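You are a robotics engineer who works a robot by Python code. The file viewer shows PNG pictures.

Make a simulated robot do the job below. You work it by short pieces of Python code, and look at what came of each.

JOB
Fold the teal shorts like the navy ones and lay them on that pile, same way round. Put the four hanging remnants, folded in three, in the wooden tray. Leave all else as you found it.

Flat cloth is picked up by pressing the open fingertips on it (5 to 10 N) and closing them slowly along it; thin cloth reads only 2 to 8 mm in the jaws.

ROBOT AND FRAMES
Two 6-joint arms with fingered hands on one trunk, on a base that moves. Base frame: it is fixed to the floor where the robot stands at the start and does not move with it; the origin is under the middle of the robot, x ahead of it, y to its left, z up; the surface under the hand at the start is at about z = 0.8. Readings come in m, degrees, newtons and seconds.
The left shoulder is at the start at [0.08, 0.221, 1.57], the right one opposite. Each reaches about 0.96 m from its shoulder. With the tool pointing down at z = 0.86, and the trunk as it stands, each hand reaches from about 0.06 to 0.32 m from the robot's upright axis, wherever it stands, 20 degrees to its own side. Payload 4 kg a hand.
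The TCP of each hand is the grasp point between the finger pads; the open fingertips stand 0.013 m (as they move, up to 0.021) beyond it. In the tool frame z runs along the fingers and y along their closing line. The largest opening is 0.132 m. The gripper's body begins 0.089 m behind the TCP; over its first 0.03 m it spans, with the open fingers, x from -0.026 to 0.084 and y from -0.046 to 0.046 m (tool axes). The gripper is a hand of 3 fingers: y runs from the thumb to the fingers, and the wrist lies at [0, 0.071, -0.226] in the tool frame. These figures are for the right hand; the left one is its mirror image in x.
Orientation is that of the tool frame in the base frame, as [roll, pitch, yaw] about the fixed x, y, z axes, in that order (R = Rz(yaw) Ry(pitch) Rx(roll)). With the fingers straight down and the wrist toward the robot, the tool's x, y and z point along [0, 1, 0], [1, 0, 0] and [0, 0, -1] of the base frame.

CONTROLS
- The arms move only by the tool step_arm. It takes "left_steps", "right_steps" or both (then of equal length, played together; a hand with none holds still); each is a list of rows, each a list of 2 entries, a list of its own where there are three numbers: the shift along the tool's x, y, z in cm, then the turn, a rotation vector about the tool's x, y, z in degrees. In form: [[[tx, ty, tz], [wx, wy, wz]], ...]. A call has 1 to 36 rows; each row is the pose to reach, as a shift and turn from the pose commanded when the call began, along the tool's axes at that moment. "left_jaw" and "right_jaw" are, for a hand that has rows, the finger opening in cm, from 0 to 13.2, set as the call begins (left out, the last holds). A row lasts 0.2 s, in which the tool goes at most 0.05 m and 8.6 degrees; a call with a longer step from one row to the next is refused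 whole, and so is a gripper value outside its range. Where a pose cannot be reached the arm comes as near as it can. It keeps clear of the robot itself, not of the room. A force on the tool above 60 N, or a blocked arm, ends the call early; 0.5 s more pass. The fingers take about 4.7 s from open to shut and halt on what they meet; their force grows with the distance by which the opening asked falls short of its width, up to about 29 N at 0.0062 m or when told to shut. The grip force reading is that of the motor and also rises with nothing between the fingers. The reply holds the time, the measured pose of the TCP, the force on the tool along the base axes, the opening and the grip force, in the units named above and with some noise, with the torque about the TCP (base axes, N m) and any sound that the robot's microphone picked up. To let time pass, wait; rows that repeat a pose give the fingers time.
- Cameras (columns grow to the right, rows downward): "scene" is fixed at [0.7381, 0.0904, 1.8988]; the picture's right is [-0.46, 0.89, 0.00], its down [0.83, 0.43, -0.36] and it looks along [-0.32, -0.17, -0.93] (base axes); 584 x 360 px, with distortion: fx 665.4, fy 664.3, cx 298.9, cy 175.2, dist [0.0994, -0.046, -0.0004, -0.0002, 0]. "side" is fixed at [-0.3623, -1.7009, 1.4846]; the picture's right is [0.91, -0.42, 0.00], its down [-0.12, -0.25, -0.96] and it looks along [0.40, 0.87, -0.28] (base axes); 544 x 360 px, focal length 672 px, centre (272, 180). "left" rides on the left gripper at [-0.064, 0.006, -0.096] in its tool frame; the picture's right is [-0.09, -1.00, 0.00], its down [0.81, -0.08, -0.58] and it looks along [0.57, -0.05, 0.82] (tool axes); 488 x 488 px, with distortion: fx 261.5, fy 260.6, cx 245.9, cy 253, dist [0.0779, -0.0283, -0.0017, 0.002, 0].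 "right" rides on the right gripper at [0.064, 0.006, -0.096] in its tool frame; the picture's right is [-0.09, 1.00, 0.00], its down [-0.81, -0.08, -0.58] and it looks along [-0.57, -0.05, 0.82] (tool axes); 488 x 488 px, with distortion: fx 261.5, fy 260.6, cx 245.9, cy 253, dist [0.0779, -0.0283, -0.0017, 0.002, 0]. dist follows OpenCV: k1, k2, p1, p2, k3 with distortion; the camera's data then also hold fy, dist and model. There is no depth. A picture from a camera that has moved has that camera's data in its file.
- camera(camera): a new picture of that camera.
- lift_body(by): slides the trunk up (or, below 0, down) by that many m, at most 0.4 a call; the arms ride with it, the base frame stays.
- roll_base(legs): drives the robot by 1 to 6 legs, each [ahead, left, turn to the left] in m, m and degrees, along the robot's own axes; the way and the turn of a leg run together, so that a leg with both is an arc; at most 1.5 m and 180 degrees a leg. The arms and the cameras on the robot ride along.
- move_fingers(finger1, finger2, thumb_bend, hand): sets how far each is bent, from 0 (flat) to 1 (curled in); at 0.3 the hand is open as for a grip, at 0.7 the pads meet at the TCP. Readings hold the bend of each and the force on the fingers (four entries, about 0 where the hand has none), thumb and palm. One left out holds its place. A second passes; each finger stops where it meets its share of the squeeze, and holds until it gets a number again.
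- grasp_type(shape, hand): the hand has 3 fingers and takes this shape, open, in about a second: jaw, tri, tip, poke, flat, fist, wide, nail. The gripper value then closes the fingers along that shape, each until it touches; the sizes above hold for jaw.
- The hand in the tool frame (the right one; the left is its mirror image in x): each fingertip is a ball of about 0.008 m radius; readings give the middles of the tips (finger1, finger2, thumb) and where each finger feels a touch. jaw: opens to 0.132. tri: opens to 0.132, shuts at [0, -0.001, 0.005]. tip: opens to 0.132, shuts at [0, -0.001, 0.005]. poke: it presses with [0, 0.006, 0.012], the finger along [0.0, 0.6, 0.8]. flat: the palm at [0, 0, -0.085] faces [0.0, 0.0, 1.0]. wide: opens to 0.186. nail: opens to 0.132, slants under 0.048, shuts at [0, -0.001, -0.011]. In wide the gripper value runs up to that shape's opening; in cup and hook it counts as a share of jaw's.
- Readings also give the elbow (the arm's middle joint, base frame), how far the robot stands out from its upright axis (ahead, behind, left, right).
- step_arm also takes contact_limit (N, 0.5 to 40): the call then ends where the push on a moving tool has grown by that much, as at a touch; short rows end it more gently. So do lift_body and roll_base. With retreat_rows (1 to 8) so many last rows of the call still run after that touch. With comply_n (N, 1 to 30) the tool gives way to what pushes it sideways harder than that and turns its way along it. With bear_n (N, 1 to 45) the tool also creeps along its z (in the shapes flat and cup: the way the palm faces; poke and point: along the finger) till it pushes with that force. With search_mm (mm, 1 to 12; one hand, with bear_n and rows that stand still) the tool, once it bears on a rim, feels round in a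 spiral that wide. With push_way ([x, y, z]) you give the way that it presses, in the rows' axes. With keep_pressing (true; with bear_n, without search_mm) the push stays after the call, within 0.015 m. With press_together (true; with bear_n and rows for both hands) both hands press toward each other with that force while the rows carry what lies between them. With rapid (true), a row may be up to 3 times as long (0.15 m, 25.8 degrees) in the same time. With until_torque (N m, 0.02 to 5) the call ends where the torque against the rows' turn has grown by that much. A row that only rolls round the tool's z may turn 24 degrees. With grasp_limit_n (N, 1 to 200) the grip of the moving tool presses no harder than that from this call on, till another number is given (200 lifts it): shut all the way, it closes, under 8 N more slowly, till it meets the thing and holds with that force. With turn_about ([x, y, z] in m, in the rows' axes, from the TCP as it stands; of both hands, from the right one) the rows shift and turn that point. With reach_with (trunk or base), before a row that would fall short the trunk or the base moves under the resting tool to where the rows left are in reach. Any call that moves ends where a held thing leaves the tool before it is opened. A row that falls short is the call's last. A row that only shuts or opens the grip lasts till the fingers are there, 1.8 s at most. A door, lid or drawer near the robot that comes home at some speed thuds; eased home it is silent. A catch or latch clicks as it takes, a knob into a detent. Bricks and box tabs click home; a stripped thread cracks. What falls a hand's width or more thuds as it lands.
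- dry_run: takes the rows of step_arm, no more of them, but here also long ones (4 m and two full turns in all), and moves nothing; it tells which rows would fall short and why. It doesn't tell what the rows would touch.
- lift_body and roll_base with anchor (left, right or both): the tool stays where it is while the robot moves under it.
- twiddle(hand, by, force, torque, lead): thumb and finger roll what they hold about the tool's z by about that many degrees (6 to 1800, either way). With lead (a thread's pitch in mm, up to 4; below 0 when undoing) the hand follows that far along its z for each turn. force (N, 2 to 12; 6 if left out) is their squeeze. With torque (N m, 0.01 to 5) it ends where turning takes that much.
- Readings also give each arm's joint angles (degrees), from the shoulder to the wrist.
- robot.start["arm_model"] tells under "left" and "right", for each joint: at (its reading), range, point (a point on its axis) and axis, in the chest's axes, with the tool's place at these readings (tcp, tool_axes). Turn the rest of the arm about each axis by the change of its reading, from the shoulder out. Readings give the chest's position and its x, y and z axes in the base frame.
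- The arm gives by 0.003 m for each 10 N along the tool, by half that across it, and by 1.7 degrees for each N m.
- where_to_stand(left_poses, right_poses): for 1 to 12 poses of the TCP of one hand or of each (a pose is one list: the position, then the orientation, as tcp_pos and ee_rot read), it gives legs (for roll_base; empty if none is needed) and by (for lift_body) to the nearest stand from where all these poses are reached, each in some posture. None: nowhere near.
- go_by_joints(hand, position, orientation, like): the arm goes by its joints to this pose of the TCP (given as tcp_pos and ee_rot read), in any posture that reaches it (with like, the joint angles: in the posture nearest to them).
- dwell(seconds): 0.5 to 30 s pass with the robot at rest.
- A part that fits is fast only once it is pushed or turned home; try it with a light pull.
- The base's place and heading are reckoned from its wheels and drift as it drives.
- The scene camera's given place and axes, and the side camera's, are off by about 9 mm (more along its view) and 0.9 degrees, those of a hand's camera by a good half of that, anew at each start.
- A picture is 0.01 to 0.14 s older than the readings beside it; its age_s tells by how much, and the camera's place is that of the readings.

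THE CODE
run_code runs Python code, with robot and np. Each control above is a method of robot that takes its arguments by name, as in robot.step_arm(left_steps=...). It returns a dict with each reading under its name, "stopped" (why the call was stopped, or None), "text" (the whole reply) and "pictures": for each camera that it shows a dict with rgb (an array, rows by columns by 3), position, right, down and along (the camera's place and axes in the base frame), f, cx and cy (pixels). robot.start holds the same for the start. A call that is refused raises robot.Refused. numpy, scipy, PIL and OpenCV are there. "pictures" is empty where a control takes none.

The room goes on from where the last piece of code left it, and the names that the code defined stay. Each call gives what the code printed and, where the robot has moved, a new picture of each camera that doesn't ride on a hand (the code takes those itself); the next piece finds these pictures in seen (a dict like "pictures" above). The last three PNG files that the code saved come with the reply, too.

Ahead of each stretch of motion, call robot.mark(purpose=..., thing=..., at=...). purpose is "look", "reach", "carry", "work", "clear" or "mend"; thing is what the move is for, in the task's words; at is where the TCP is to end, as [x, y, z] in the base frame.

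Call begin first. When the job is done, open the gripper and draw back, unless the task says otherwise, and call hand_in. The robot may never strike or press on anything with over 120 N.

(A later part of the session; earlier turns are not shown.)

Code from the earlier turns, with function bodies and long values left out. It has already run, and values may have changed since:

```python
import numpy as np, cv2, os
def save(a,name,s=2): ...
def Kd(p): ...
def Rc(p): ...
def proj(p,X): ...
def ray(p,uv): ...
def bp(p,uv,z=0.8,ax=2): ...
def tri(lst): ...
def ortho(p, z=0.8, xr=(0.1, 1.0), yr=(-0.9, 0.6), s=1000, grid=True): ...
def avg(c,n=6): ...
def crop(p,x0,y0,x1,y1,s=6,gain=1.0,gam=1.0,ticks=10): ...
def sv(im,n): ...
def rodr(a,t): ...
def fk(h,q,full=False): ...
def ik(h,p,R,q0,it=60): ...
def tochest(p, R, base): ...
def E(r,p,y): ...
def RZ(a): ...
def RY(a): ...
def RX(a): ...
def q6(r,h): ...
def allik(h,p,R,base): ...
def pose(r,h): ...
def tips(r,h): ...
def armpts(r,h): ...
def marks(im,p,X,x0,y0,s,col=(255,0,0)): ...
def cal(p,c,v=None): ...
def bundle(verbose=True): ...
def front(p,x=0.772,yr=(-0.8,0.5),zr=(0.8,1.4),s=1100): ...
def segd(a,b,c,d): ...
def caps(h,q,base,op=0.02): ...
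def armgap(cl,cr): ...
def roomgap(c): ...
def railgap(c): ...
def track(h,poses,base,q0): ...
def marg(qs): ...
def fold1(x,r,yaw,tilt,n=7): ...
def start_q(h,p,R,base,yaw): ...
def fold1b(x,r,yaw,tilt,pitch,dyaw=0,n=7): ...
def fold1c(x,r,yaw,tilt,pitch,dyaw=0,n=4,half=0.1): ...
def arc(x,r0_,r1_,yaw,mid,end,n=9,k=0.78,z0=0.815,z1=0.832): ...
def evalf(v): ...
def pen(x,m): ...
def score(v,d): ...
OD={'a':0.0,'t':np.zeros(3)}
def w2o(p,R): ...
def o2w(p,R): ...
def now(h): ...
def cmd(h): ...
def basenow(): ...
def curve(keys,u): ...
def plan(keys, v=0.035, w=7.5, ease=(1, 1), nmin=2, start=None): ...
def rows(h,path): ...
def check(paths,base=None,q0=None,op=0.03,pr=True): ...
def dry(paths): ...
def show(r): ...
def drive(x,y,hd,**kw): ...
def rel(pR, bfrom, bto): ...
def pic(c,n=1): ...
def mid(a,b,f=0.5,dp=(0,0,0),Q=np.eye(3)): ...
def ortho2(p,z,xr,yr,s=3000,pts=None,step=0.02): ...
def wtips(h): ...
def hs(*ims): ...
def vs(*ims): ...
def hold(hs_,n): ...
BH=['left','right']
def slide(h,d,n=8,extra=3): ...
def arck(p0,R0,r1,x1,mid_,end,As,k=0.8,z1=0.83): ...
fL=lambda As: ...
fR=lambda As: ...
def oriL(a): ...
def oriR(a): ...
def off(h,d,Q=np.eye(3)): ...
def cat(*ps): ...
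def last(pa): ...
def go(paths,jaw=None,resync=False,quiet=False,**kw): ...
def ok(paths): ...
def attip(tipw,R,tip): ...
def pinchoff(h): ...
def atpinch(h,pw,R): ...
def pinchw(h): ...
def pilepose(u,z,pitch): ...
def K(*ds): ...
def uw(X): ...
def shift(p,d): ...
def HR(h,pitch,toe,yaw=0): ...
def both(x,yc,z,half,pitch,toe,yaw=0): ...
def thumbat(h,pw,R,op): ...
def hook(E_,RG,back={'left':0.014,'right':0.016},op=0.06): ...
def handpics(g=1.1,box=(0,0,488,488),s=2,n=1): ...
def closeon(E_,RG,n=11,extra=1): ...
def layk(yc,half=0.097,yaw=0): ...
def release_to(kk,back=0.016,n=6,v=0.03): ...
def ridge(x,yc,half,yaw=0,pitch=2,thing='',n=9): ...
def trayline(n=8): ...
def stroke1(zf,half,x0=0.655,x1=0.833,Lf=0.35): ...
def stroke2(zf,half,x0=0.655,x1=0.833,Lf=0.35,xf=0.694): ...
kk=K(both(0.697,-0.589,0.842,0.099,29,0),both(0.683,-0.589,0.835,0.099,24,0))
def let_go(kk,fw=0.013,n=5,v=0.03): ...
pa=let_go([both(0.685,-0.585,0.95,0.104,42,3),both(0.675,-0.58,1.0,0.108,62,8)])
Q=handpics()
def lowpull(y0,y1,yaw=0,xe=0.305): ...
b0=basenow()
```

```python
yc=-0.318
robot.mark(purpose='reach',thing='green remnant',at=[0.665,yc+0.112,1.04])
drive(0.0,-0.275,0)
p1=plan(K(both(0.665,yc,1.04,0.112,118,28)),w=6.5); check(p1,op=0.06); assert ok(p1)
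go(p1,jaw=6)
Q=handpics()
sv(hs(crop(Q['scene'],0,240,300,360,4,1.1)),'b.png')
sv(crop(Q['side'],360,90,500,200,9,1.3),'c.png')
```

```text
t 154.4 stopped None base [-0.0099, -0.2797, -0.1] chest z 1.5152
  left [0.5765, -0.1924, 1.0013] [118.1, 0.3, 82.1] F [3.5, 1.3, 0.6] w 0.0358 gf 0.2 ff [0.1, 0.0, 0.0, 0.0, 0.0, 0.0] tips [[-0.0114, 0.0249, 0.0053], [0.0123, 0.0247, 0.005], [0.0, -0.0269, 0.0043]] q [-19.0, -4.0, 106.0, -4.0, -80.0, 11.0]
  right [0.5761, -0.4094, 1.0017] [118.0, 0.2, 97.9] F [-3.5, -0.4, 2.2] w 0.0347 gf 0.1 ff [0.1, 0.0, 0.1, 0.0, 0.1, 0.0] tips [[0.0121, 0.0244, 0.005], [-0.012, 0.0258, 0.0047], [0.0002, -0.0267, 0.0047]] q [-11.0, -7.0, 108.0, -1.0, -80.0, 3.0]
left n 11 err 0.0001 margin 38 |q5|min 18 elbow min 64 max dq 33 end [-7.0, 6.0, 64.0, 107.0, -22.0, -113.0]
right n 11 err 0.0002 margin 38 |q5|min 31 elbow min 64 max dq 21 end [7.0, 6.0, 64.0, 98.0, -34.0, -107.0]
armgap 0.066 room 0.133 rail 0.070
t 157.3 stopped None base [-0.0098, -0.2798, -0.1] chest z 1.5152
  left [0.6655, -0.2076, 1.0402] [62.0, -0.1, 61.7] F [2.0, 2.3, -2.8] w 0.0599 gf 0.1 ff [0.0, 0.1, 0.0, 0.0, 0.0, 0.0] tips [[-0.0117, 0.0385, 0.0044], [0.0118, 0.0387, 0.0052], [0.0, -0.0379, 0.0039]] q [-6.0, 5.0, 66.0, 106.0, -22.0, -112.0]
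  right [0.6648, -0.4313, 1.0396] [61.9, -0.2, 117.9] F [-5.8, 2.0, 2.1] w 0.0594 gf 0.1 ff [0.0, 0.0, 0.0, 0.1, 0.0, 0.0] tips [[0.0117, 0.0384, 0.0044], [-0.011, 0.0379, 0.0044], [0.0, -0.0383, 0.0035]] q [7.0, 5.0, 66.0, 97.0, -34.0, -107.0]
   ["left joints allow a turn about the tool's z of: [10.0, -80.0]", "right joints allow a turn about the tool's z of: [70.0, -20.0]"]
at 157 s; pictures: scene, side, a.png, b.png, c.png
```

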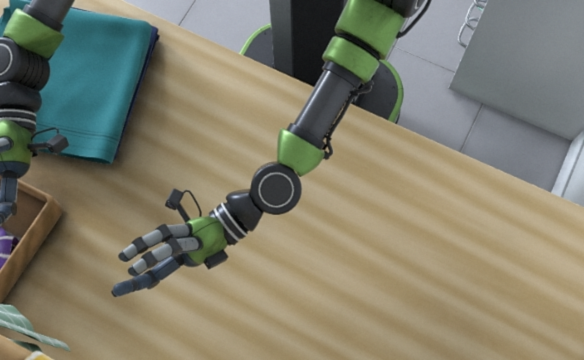

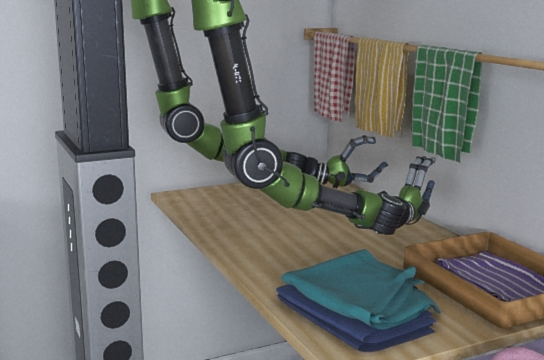

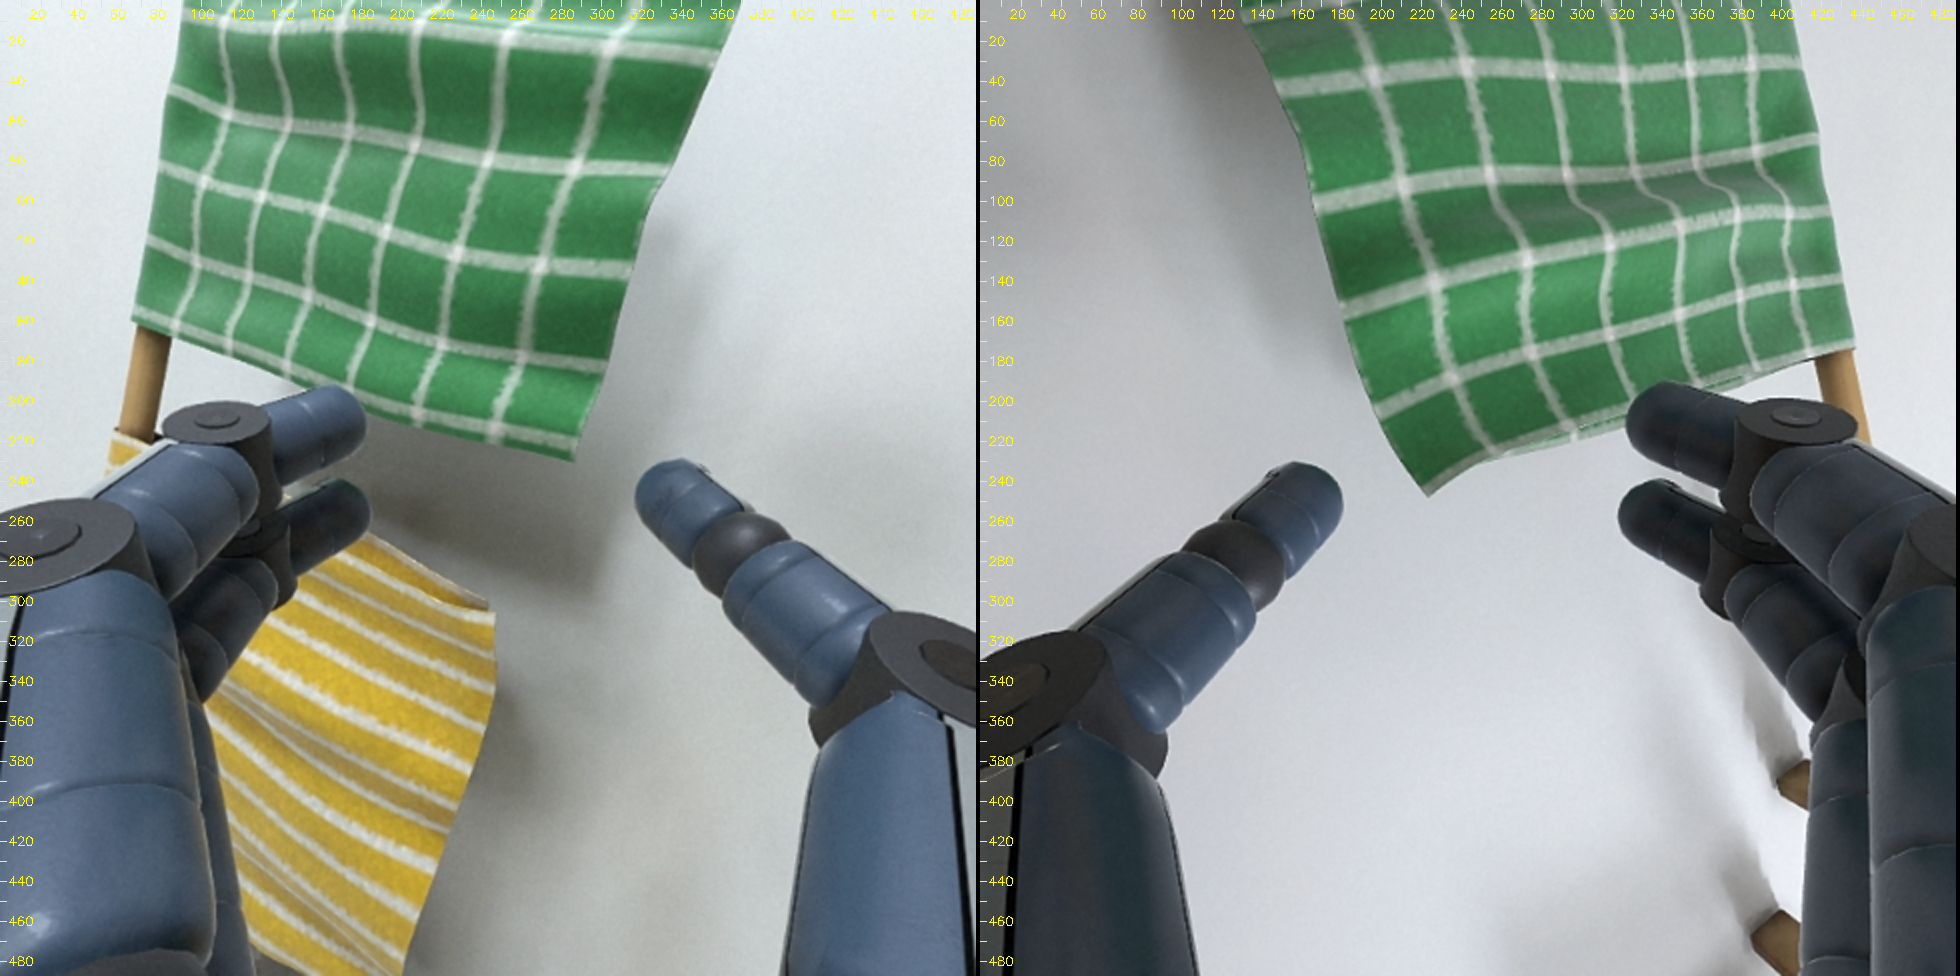

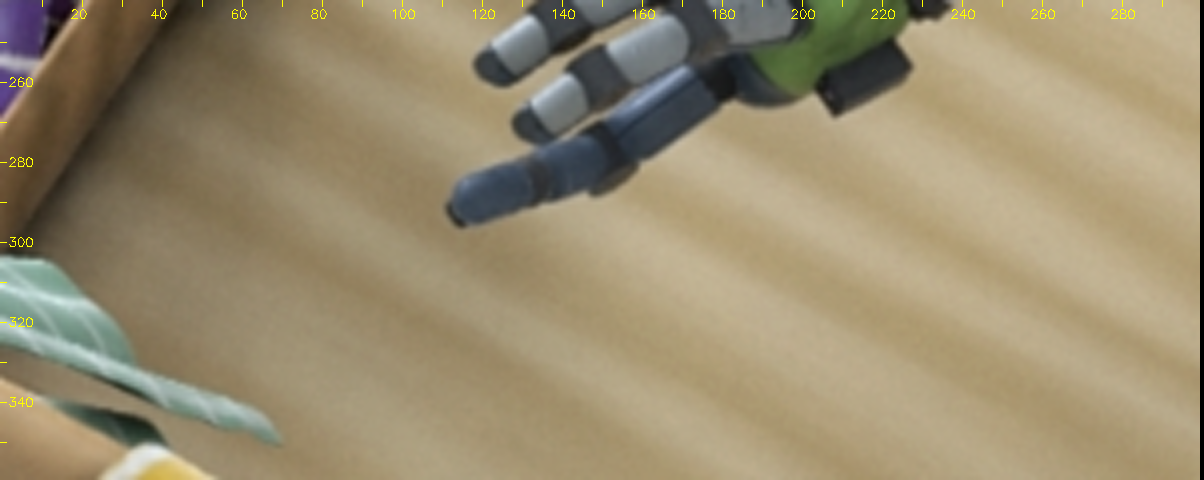

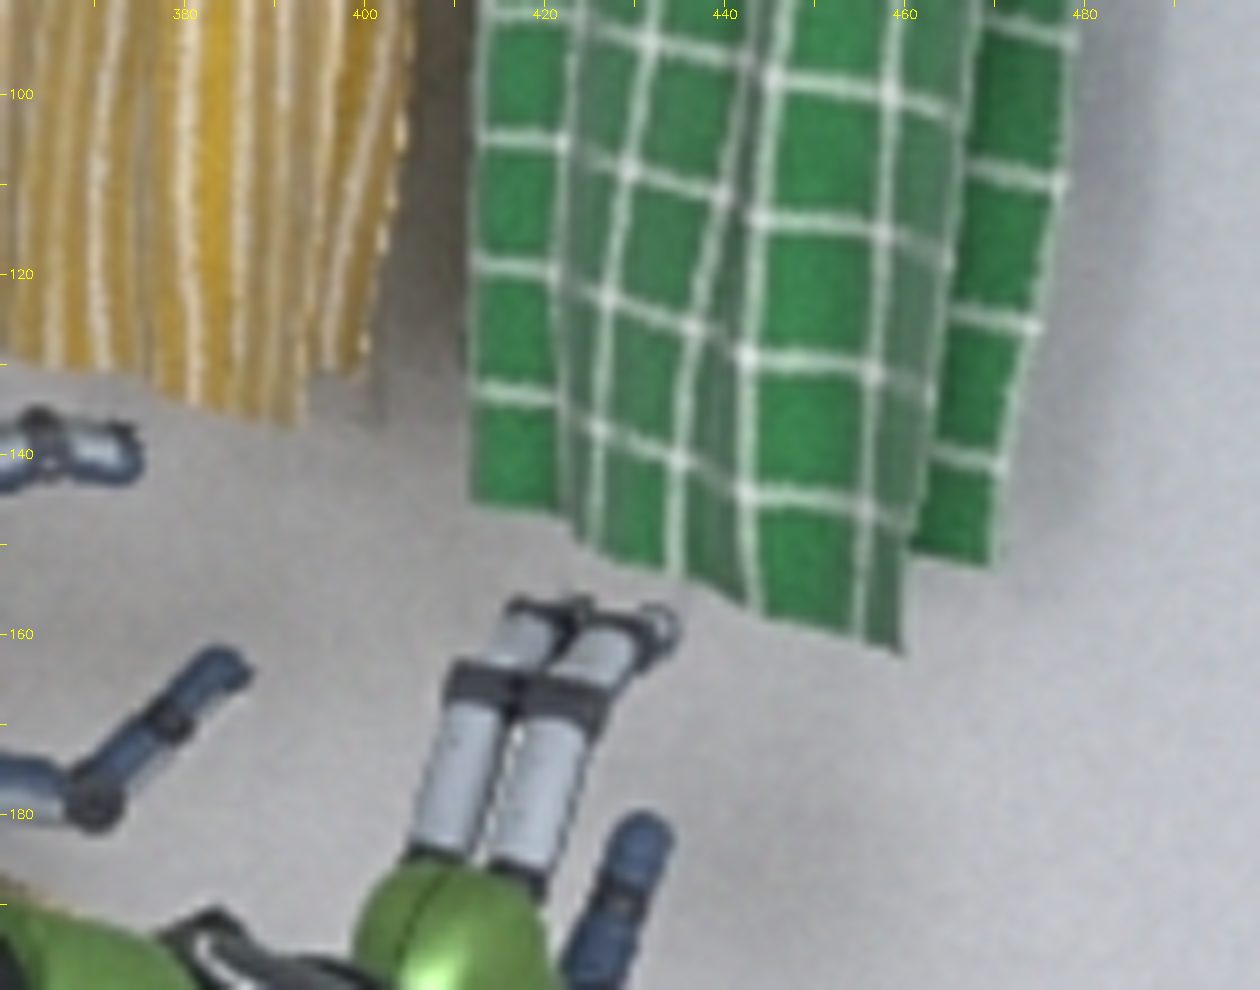

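```python
print('L',tri([(Q['left'],(286,230)),(Q['side'],(411.5,145))]),tri([(Q['left'],(286,230)),(Q['scene'],(70,350.5))]),tri([(Q['side'],(411.5,145)),(Q['scene'],(70,350.5))]))
print('R',tri([(Q['right'],(223,248)),(Q['side'],(459.7,162.3))]))
print('L2',tri([(Q['left'],(302,183)),(Q['side'],(422,147.5))]),'R2',tri([(Q['right'],(198,206)),(Q['side'],(455,160.5))]))
print('mid',tri([(Q['left'],(335,85)),(Q['right'],(165,102))]),tri([(Q['left'],(356,28)),(Q['right'],(179,156))]),tri([(Q['left'],(316,135)),(Q['right'],(147,43))]))
print(proj(Q['scene'],wtips('left')).round(1),proj(Q['side'],wtips('left')).round(1),proj(Q['side'],wtips('right')).round(1))
im=crop(Q['scene'],90,230,170,310,10); marks(im,Q['scene'],wtips('left'),90,230,10)
im2=crop(Q['side'],360,120,450,200,10); marks(im2,Q['side'],np.vstack([wtips('left'),wtips('right')]),360,120,10)
sv(hs(im,im2),'a.png')
```

```text
L (array([ 0.77469815, -0.2157442 ,  1.05311574]), [0.0003, 0.0003]) (array([ 0.78108308, -0.21069331,  1.05252768]), [0.0053, 0.0053]) (array([ 0.78164991, -0.20592046,  1.05055902]), [0.0003, 0.0003])
R (array([ 0.75804662, -0.43768493,  1.05593365]), [0.0024, 0.0024])
L2 (array([ 0.77944935, -0.25662316,  1.05445288]), [0.0002, 0.0002]) R2 (array([ 0.77414438, -0.40095864,  1.05101659]), [0.0015, 0.0015])
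mid (array([ 0.7671947 , -0.32613524,  1.05122155]), [0.0011, 0.0011]) (array([ 0.76778781, -0.36331287,  1.04937503]), [0.0024, 0.0024]) (array([ 0.76439535, -0.28995501,  1.05179178]), [0.0009, 0.0009])
[[121.4 247.7]
 [130.1 262.8]
 [115.  282.5]] [[372.7 141. ]
 [372.2 138.9]
 [384.2 164.1]] [[422.  159.4]
 [430.7 161. ]
 [430.5 183.7]]
at 157 s; pictures: a.png
```

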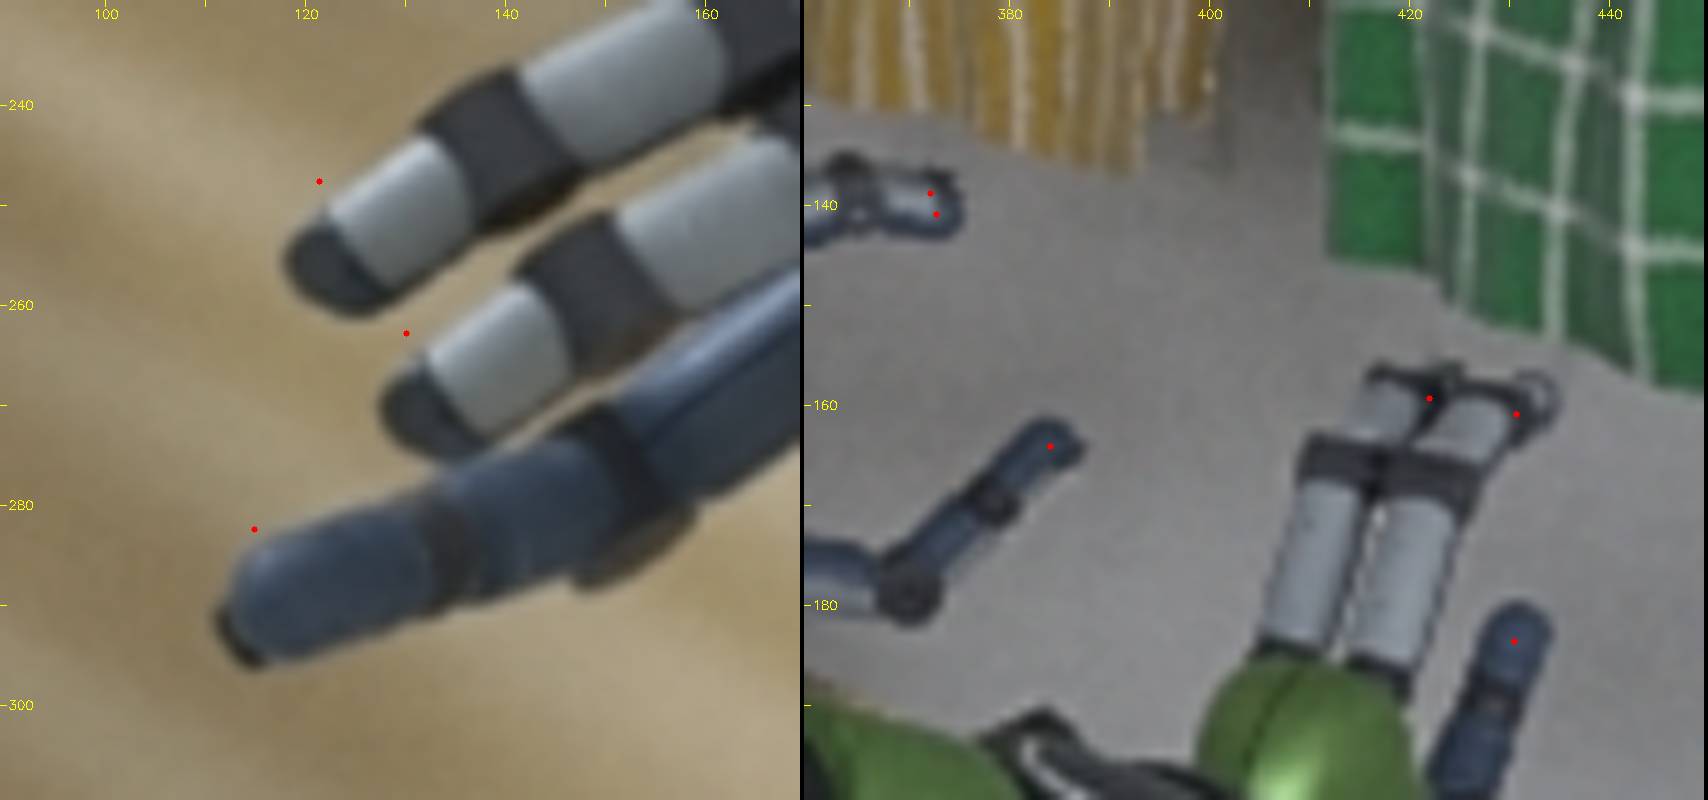

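```python
def fixod(P_,lst):
    # lst: (hand,tip index,scene px)
    d=[]
    for h,i,uv in lst:
        t=wtips(h)[i]; d.append(bp(P_['scene'],[uv],t[2])[0]-t)
    d=np.mean(d,0); print('drift',d.round(4)); OD['t']=OD['t']+d; print(OD)
    for c in BH: P_[c]['position']=P_[c]['position']+d
fixod(Q,[('left',0,(124,255)),('left',1,(133.7,269.5)),('left',2,(118,289.5))])
print(proj(Q['side'],wtips('left')).round(1),proj(Q['side'],wtips('right')).round(1))
print('L',tri([(Q['left'],(286,230)),(Q['side'],(411.5,145))]),tri([(Q['left'],(286,230)),(Q['scene'],(70,350.5))]))
print('R',tri([(Q['right'],(223,248)),(Q['side'],(459.7,162.3))]))
print('L2',tri([(Q['left'],(302,183)),(Q['side'],(422,147.5))]),'R2',tri([(Q['right'],(198,206)),(Q['side'],(455,160.5))]))
print('mid',tri([(Q['left'],(335,85)),(Q['right'],(165,102))]),tri([(Q['left'],(356,28)),(Q['right'],(179,156))]),tri([(Q['left'],(316,135)),(Q['right'],(147,43))]))
print('backR',bp(Q['side'],[(469.5,152.5)],-0.425,1))
print(basenow())
```

```text
drift [0.006  0.0084 0.    ]
{'a': 0.0, 't': array([0.01097858, 0.01539972, 0.        ])}
[[372.8 140.1]
 [372.3 138.1]
 [384.2 163.2]] [[421.9 158.3]
 [430.5 159.9]
 [430.3 182.5]]
L (array([ 0.78013235, -0.20783514,  1.05194353]), [0.0008, 0.0008]) (array([ 0.78124569, -0.20631878,  1.0525452 ]), [0.0012, 0.0012])
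R (array([ 0.76411444, -0.42989364,  1.05470346]), [0.0011, 0.0011])
L2 (array([ 0.78521099, -0.24862237,  1.05328454]), [0.001, 0.001]) R2 (array([ 0.77999617, -0.39323538,  1.04978968]), [0.0002, 0.0002])
mid (array([ 0.77317328, -0.31773552,  1.05122155]), [0.0011, 0.0011]) (array([ 0.77376639, -0.35491314,  1.04937503]), [0.0024, 0.0024]) (array([ 0.77037393, -0.28155529,  1.05179178]), [0.0009, 0.0009])
backR [[ 0.7969707  -0.425       1.07658512]]
(np.float64(0.001178581717296484), np.float64(-0.2644002763533617), -0.1, 1.5152)
at 157 s; pictures: none, as the robot has not moved
```

```python
RG={h:HR(h,118,28) for h in BH}; EP={'left':np.array([0.783,-0.229,1.0525]),'right':np.array([0.774,-0.408,1.052])}
p2=plan(hook(EP,RG),v=0.018); check(p2,op=0.06); assert ok(p2)
robot.mark(purpose='reach',thing='green remnant',at=last(p2)['left'][0].round(3).tolist())
go(p2)
Q=handpics()
sv(crop(Q['side'],380,110,500,200,10,1.3),'c.png')
```

```text
left n 10 err 0.0001 margin 40 |q5|min 20 elbow min 42 max dq 8 end [-8.0, 22.0, 51.0, 100.0, -20.0, -105.0]
right n 10 err 0.0002 margin 44 |q5|min 32 elbow min 46 max dq 6 end [5.0, 21.0, 54.0, 92.0, -32.0, -100.0]
armgap 0.127 room 0.135 rail -0.020
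t 160.5 stopped None base [-0.0098, -0.2798, -0.1] chest z 1.5152
  left [0.7786, -0.2204, 1.0931] [62.0, 0.0, 61.8] F [1.9, 2.2, -3.1] w 0.0599 gf 0.1 ff [0.0, 0.0, 0.2, 0.1, 0.0, 0.0] tips [[-0.0117, 0.0385, 0.0044], [0.0118, 0.0387, 0.0052], [0.0, -0.0379, 0.0039]] q [-8.0, 21.0, 54.0, 98.0, -20.0, -102.0]
  right [0.7715, -0.4199, 1.0931] [62.0, -0.2, 117.9] F [-5.1, 2.4, 2.7] w 0.0594 gf 0.1 ff [0.1, 0.0, 0.0, 0.0, 0.0, 0.0] tips [[0.0117, 0.0384, 0.0044], [-0.011, 0.0379, 0.0044], [0.0, -0.0383, 0.0035]] q [5.0, 19.0, 57.0, 91.0, -32.0, -98.0]
   ["left joints allow a turn about the tool's z of: [10.0, -50.0]", "right joints allow a turn about the tool's z of: [50.0, -20.0]"]
at 161 s; pictures: scene, side, a.png, c.png
```

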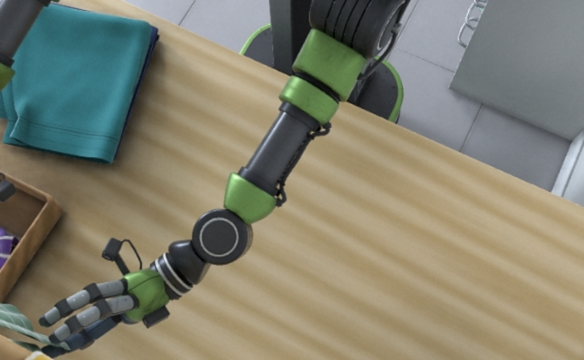

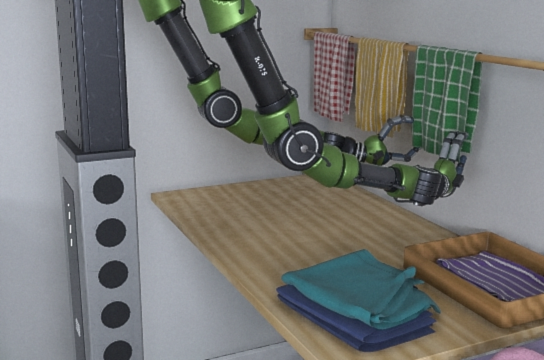

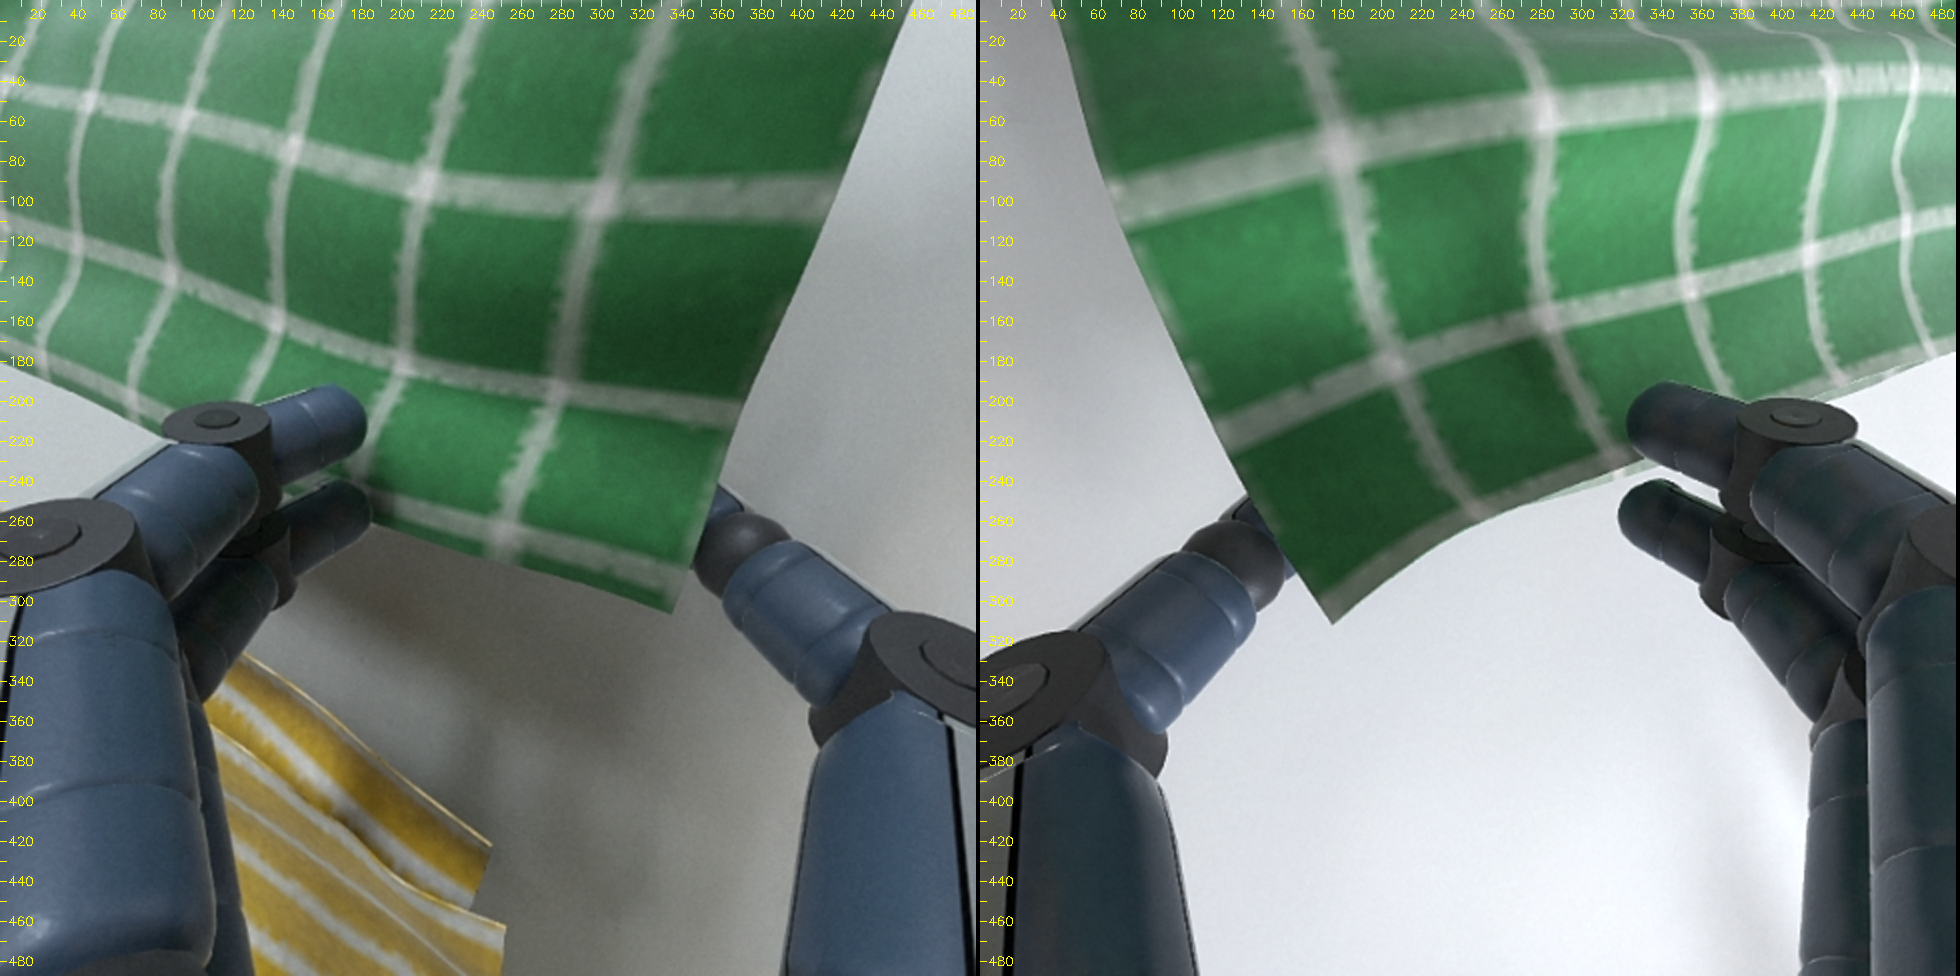

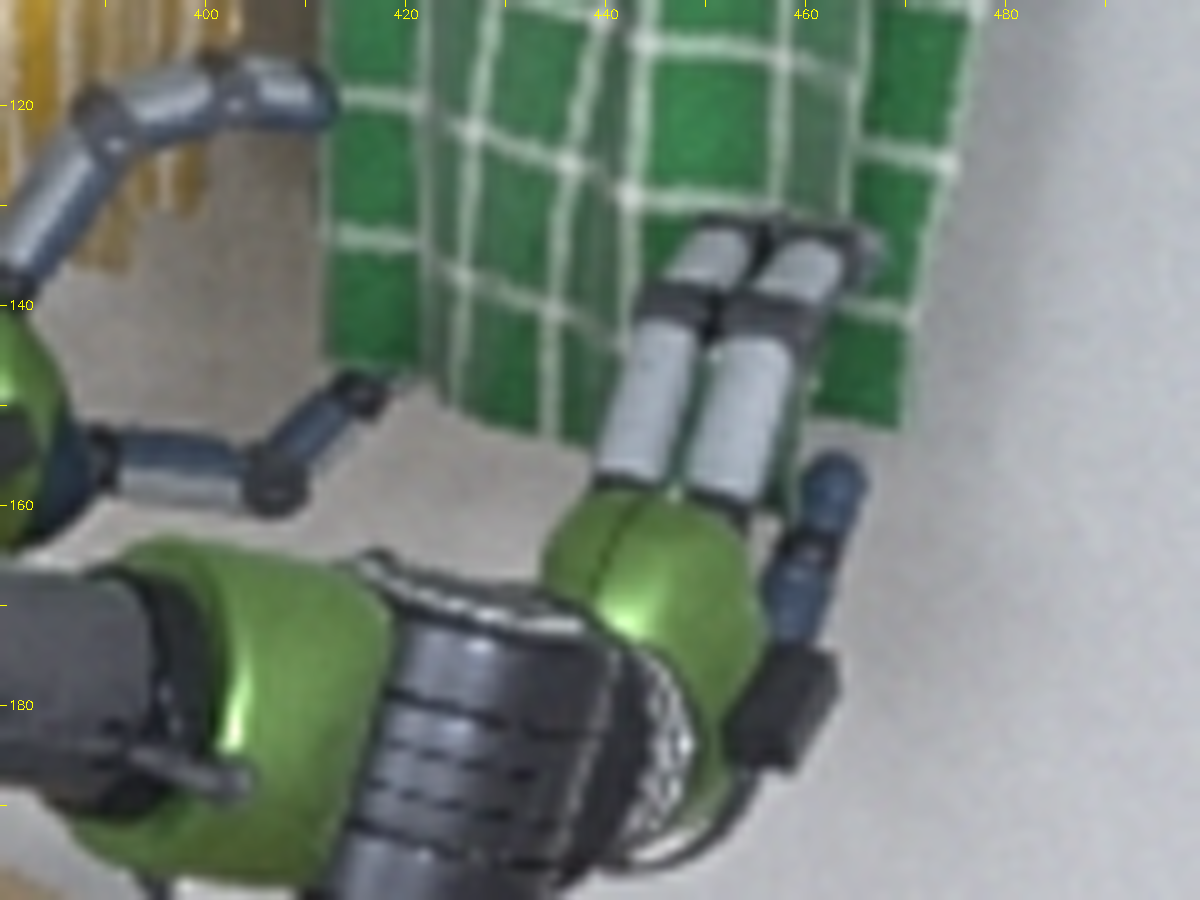

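```python
pa=closeon(EP,RG); check(pa,op=0.0); assert ok(pa)
robot.mark(purpose='reach',thing='green remnant',at=last(pa)['left'][0].round(3).tolist())
go(pa,jaw=0)
Q=handpics()
sv(crop(Q['side'],380,110,500,200,10,1.3),'c.png')
```

```text
left n 12 err 0.0002 margin 40 |q5|min 20 elbow min 42 max dq 2 end [-8.0, 26.0, 42.0, 115.0, -21.0, -121.0]
right n 12 err 0.0001 margin 45 |q5|min 32 elbow min 47 max dq 1 end [4.0, 23.0, 47.0, 100.0, -32.0, -109.0]
armgap 0.114 room 0.139 rail -0.020
t 164.3 stopped None base [-0.0098, -0.2798, -0.1] chest z 1.5152
  left [0.7829, -0.2272, 1.0738] [62.0, -0.1, 61.8] F [2.4, 2.2, -3.2] w 0.0 gf 28.6 ff [0.0, 0.0, 0.0, 0.0, 0.1, 0.0] tips [[-0.0119, 0.0051, 0.0065], [0.0124, 0.0026, 0.0055], [0.0009, -0.003, 0.0037]] q [-8.0, 24.0, 45.0, 112.0, -21.0, -118.0]
  right [0.7738, -0.4129, 1.0734] [62.0, -0.2, 117.8] F [-5.4, 1.8, 2.9] w 0.0 gf 29.2 ff [0.0, 0.0, 0.0, 0.1, 0.1, 0.0] tips [[0.0116, 0.0032, 0.0053], [-0.0118, -0.0028, 0.0038], [0.0005, -0.0022, 0.0032]] q [4.0, 21.0, 50.0, 98.0, -32.0, -107.0]
   ["left joints allow a turn about the tool's z of: [10.0, -40.0]", "right joints allow a turn about the tool's z of: [40.0, -20.0]"]
at 164 s; pictures: scene, side, a.png, c.png
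```

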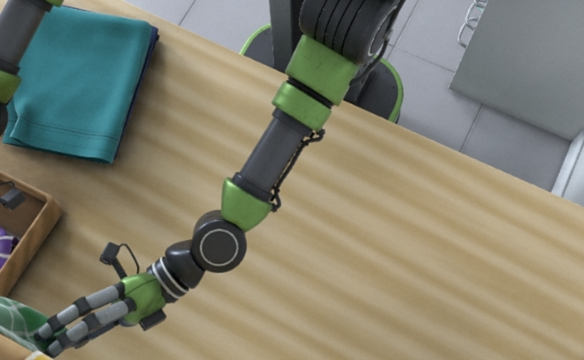

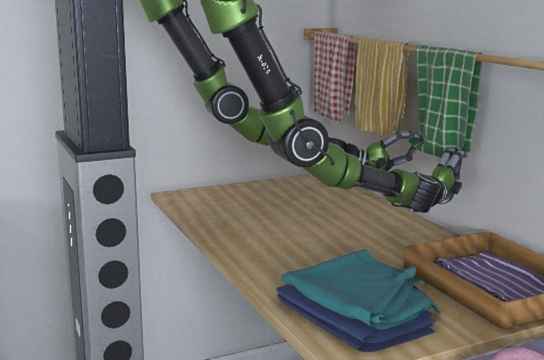

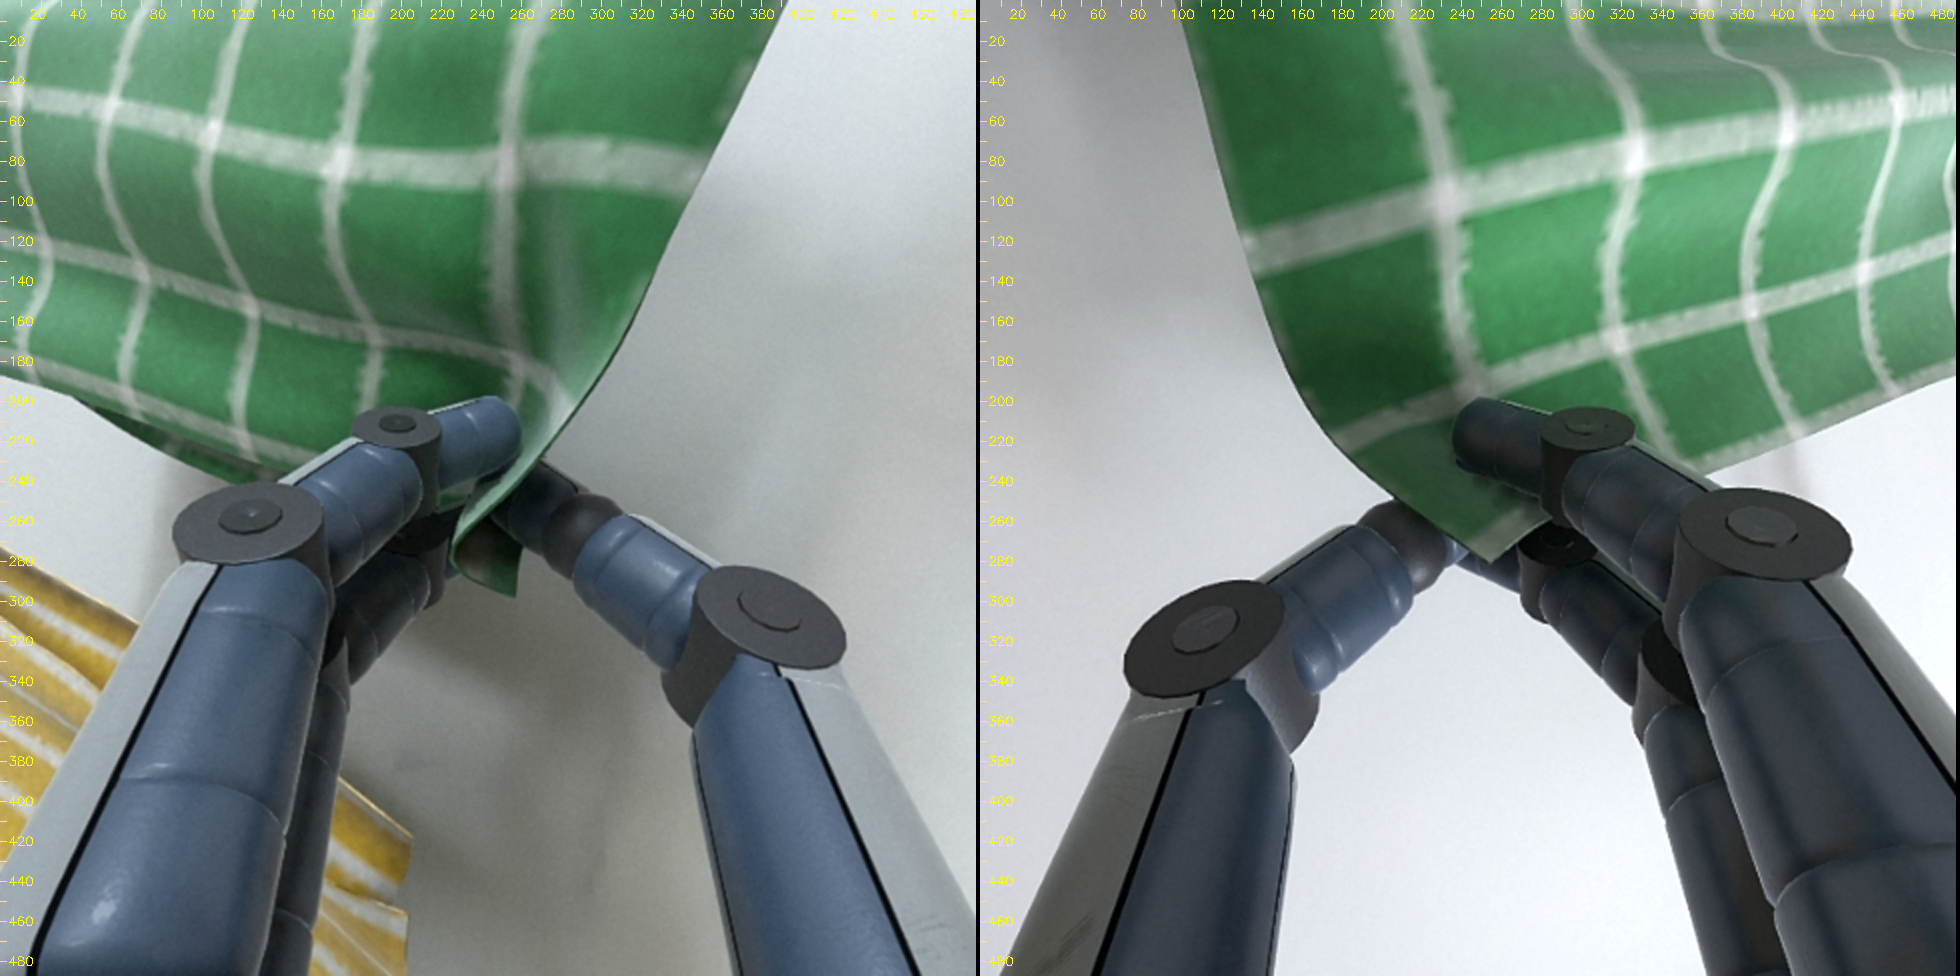

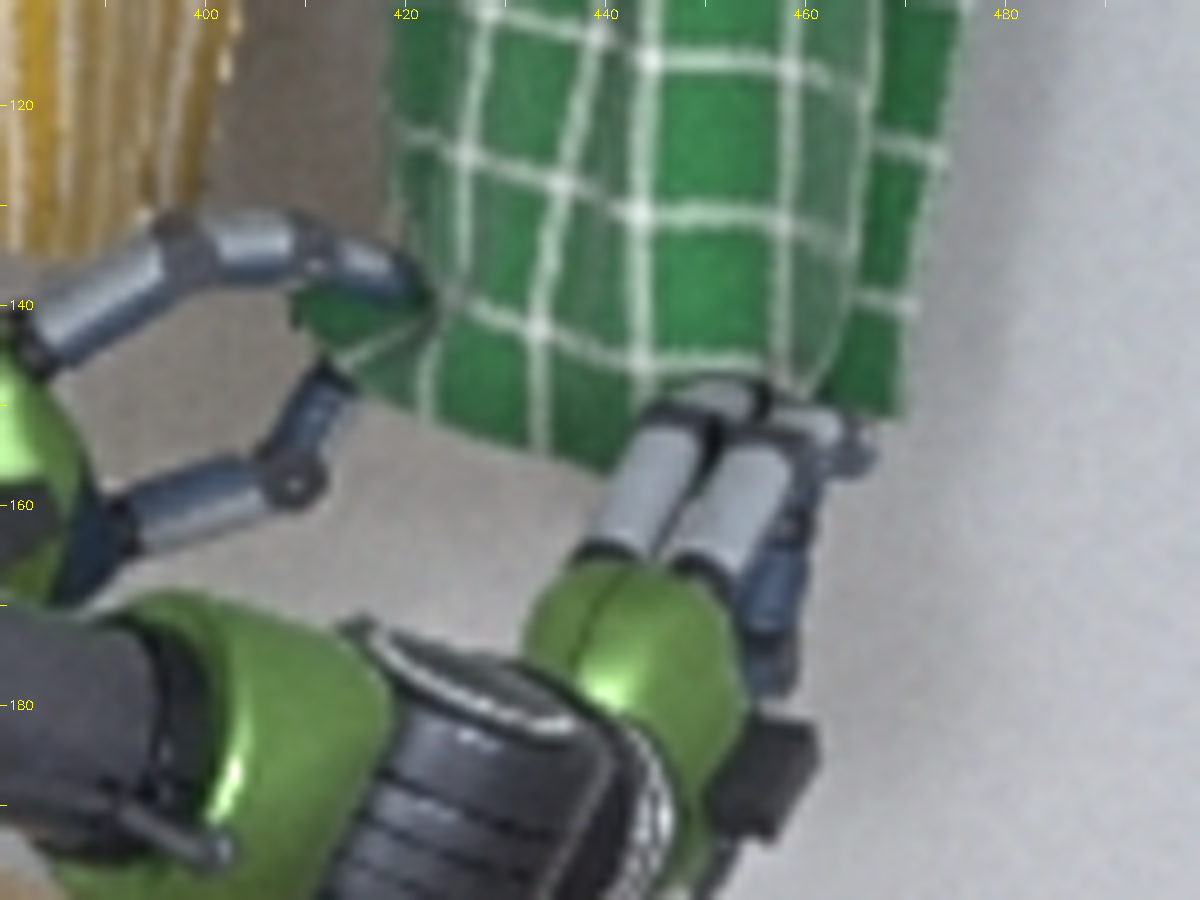

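```python
p3=plan(lowpull(-0.32,-0.245,-5,xe=0.32),v=0.028); check(p3,op=0.0); assert ok(p3)
robot.mark(purpose='carry',thing='green remnant',at=last(p3)['left'][0].round(3).tolist())
go(p3)
Q=handpics()
sv(ortho2(Q['scene'],0.802,(0.2,0.9),(-0.5,0.0),1500,step=0.05),'b.png')
sv(crop(Q['side'],250,150,520,300,6,1.2),'c.png')
```

```text
left n 22 err 0.0001 margin 35 |q5|min 17 elbow min 47 max dq 25 end [-30.0, -31.0, 106.0, -2.0, -69.0, 18.0]
right n 22 err 0.0001 margin 35 |q5|min 31 elbow min 51 max dq 13 end [-50.0, -28.0, 104.0, -4.0, -72.0, 48.0]
armgap 0.032 room 0.074 rail -0.020
t 170.2 stopped None base [-0.0098, -0.2798, -0.1] chest z 1.5152
  left [0.3293, -0.15, 0.8395] [133.8, -0.2, 77.0] F [3.2, 1.8, 0.5] w 0.0 gf 28.8 ff [0.0, 0.0, 0.0, 0.0, 0.1, 0.1] tips [[-0.0119, 0.0051, 0.0065], [0.0124, 0.0026, 0.0055], [-0.0005, -0.0027, 0.0024]] q [-31.0, -32.0, 106.0, -2.0, -68.0, 19.0]
  right [0.3125, -0.3413, 0.8401] [134.2, -0.2, 93.2] F [-2.6, -0.1, 1.7] w 0.0 gf 28.9 ff [0.0, 0.0, 0.0, 0.0, 0.1, 0.1] tips [[0.0122, 0.0041, 0.0066], [-0.0117, -0.0039, 0.0025], [-0.0004, 0.0003, 0.0006]] q [-50.0, -28.0, 104.0, -4.0, -72.0, 48.0]
   ["left joints allow a turn about the tool's z of: [190.0, -140.0]", "right joints allow a turn about the tool's z of: [90.0, -250.0]"]
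at 170 s; pictures: scene, side, a.png, b.png, c.png
```

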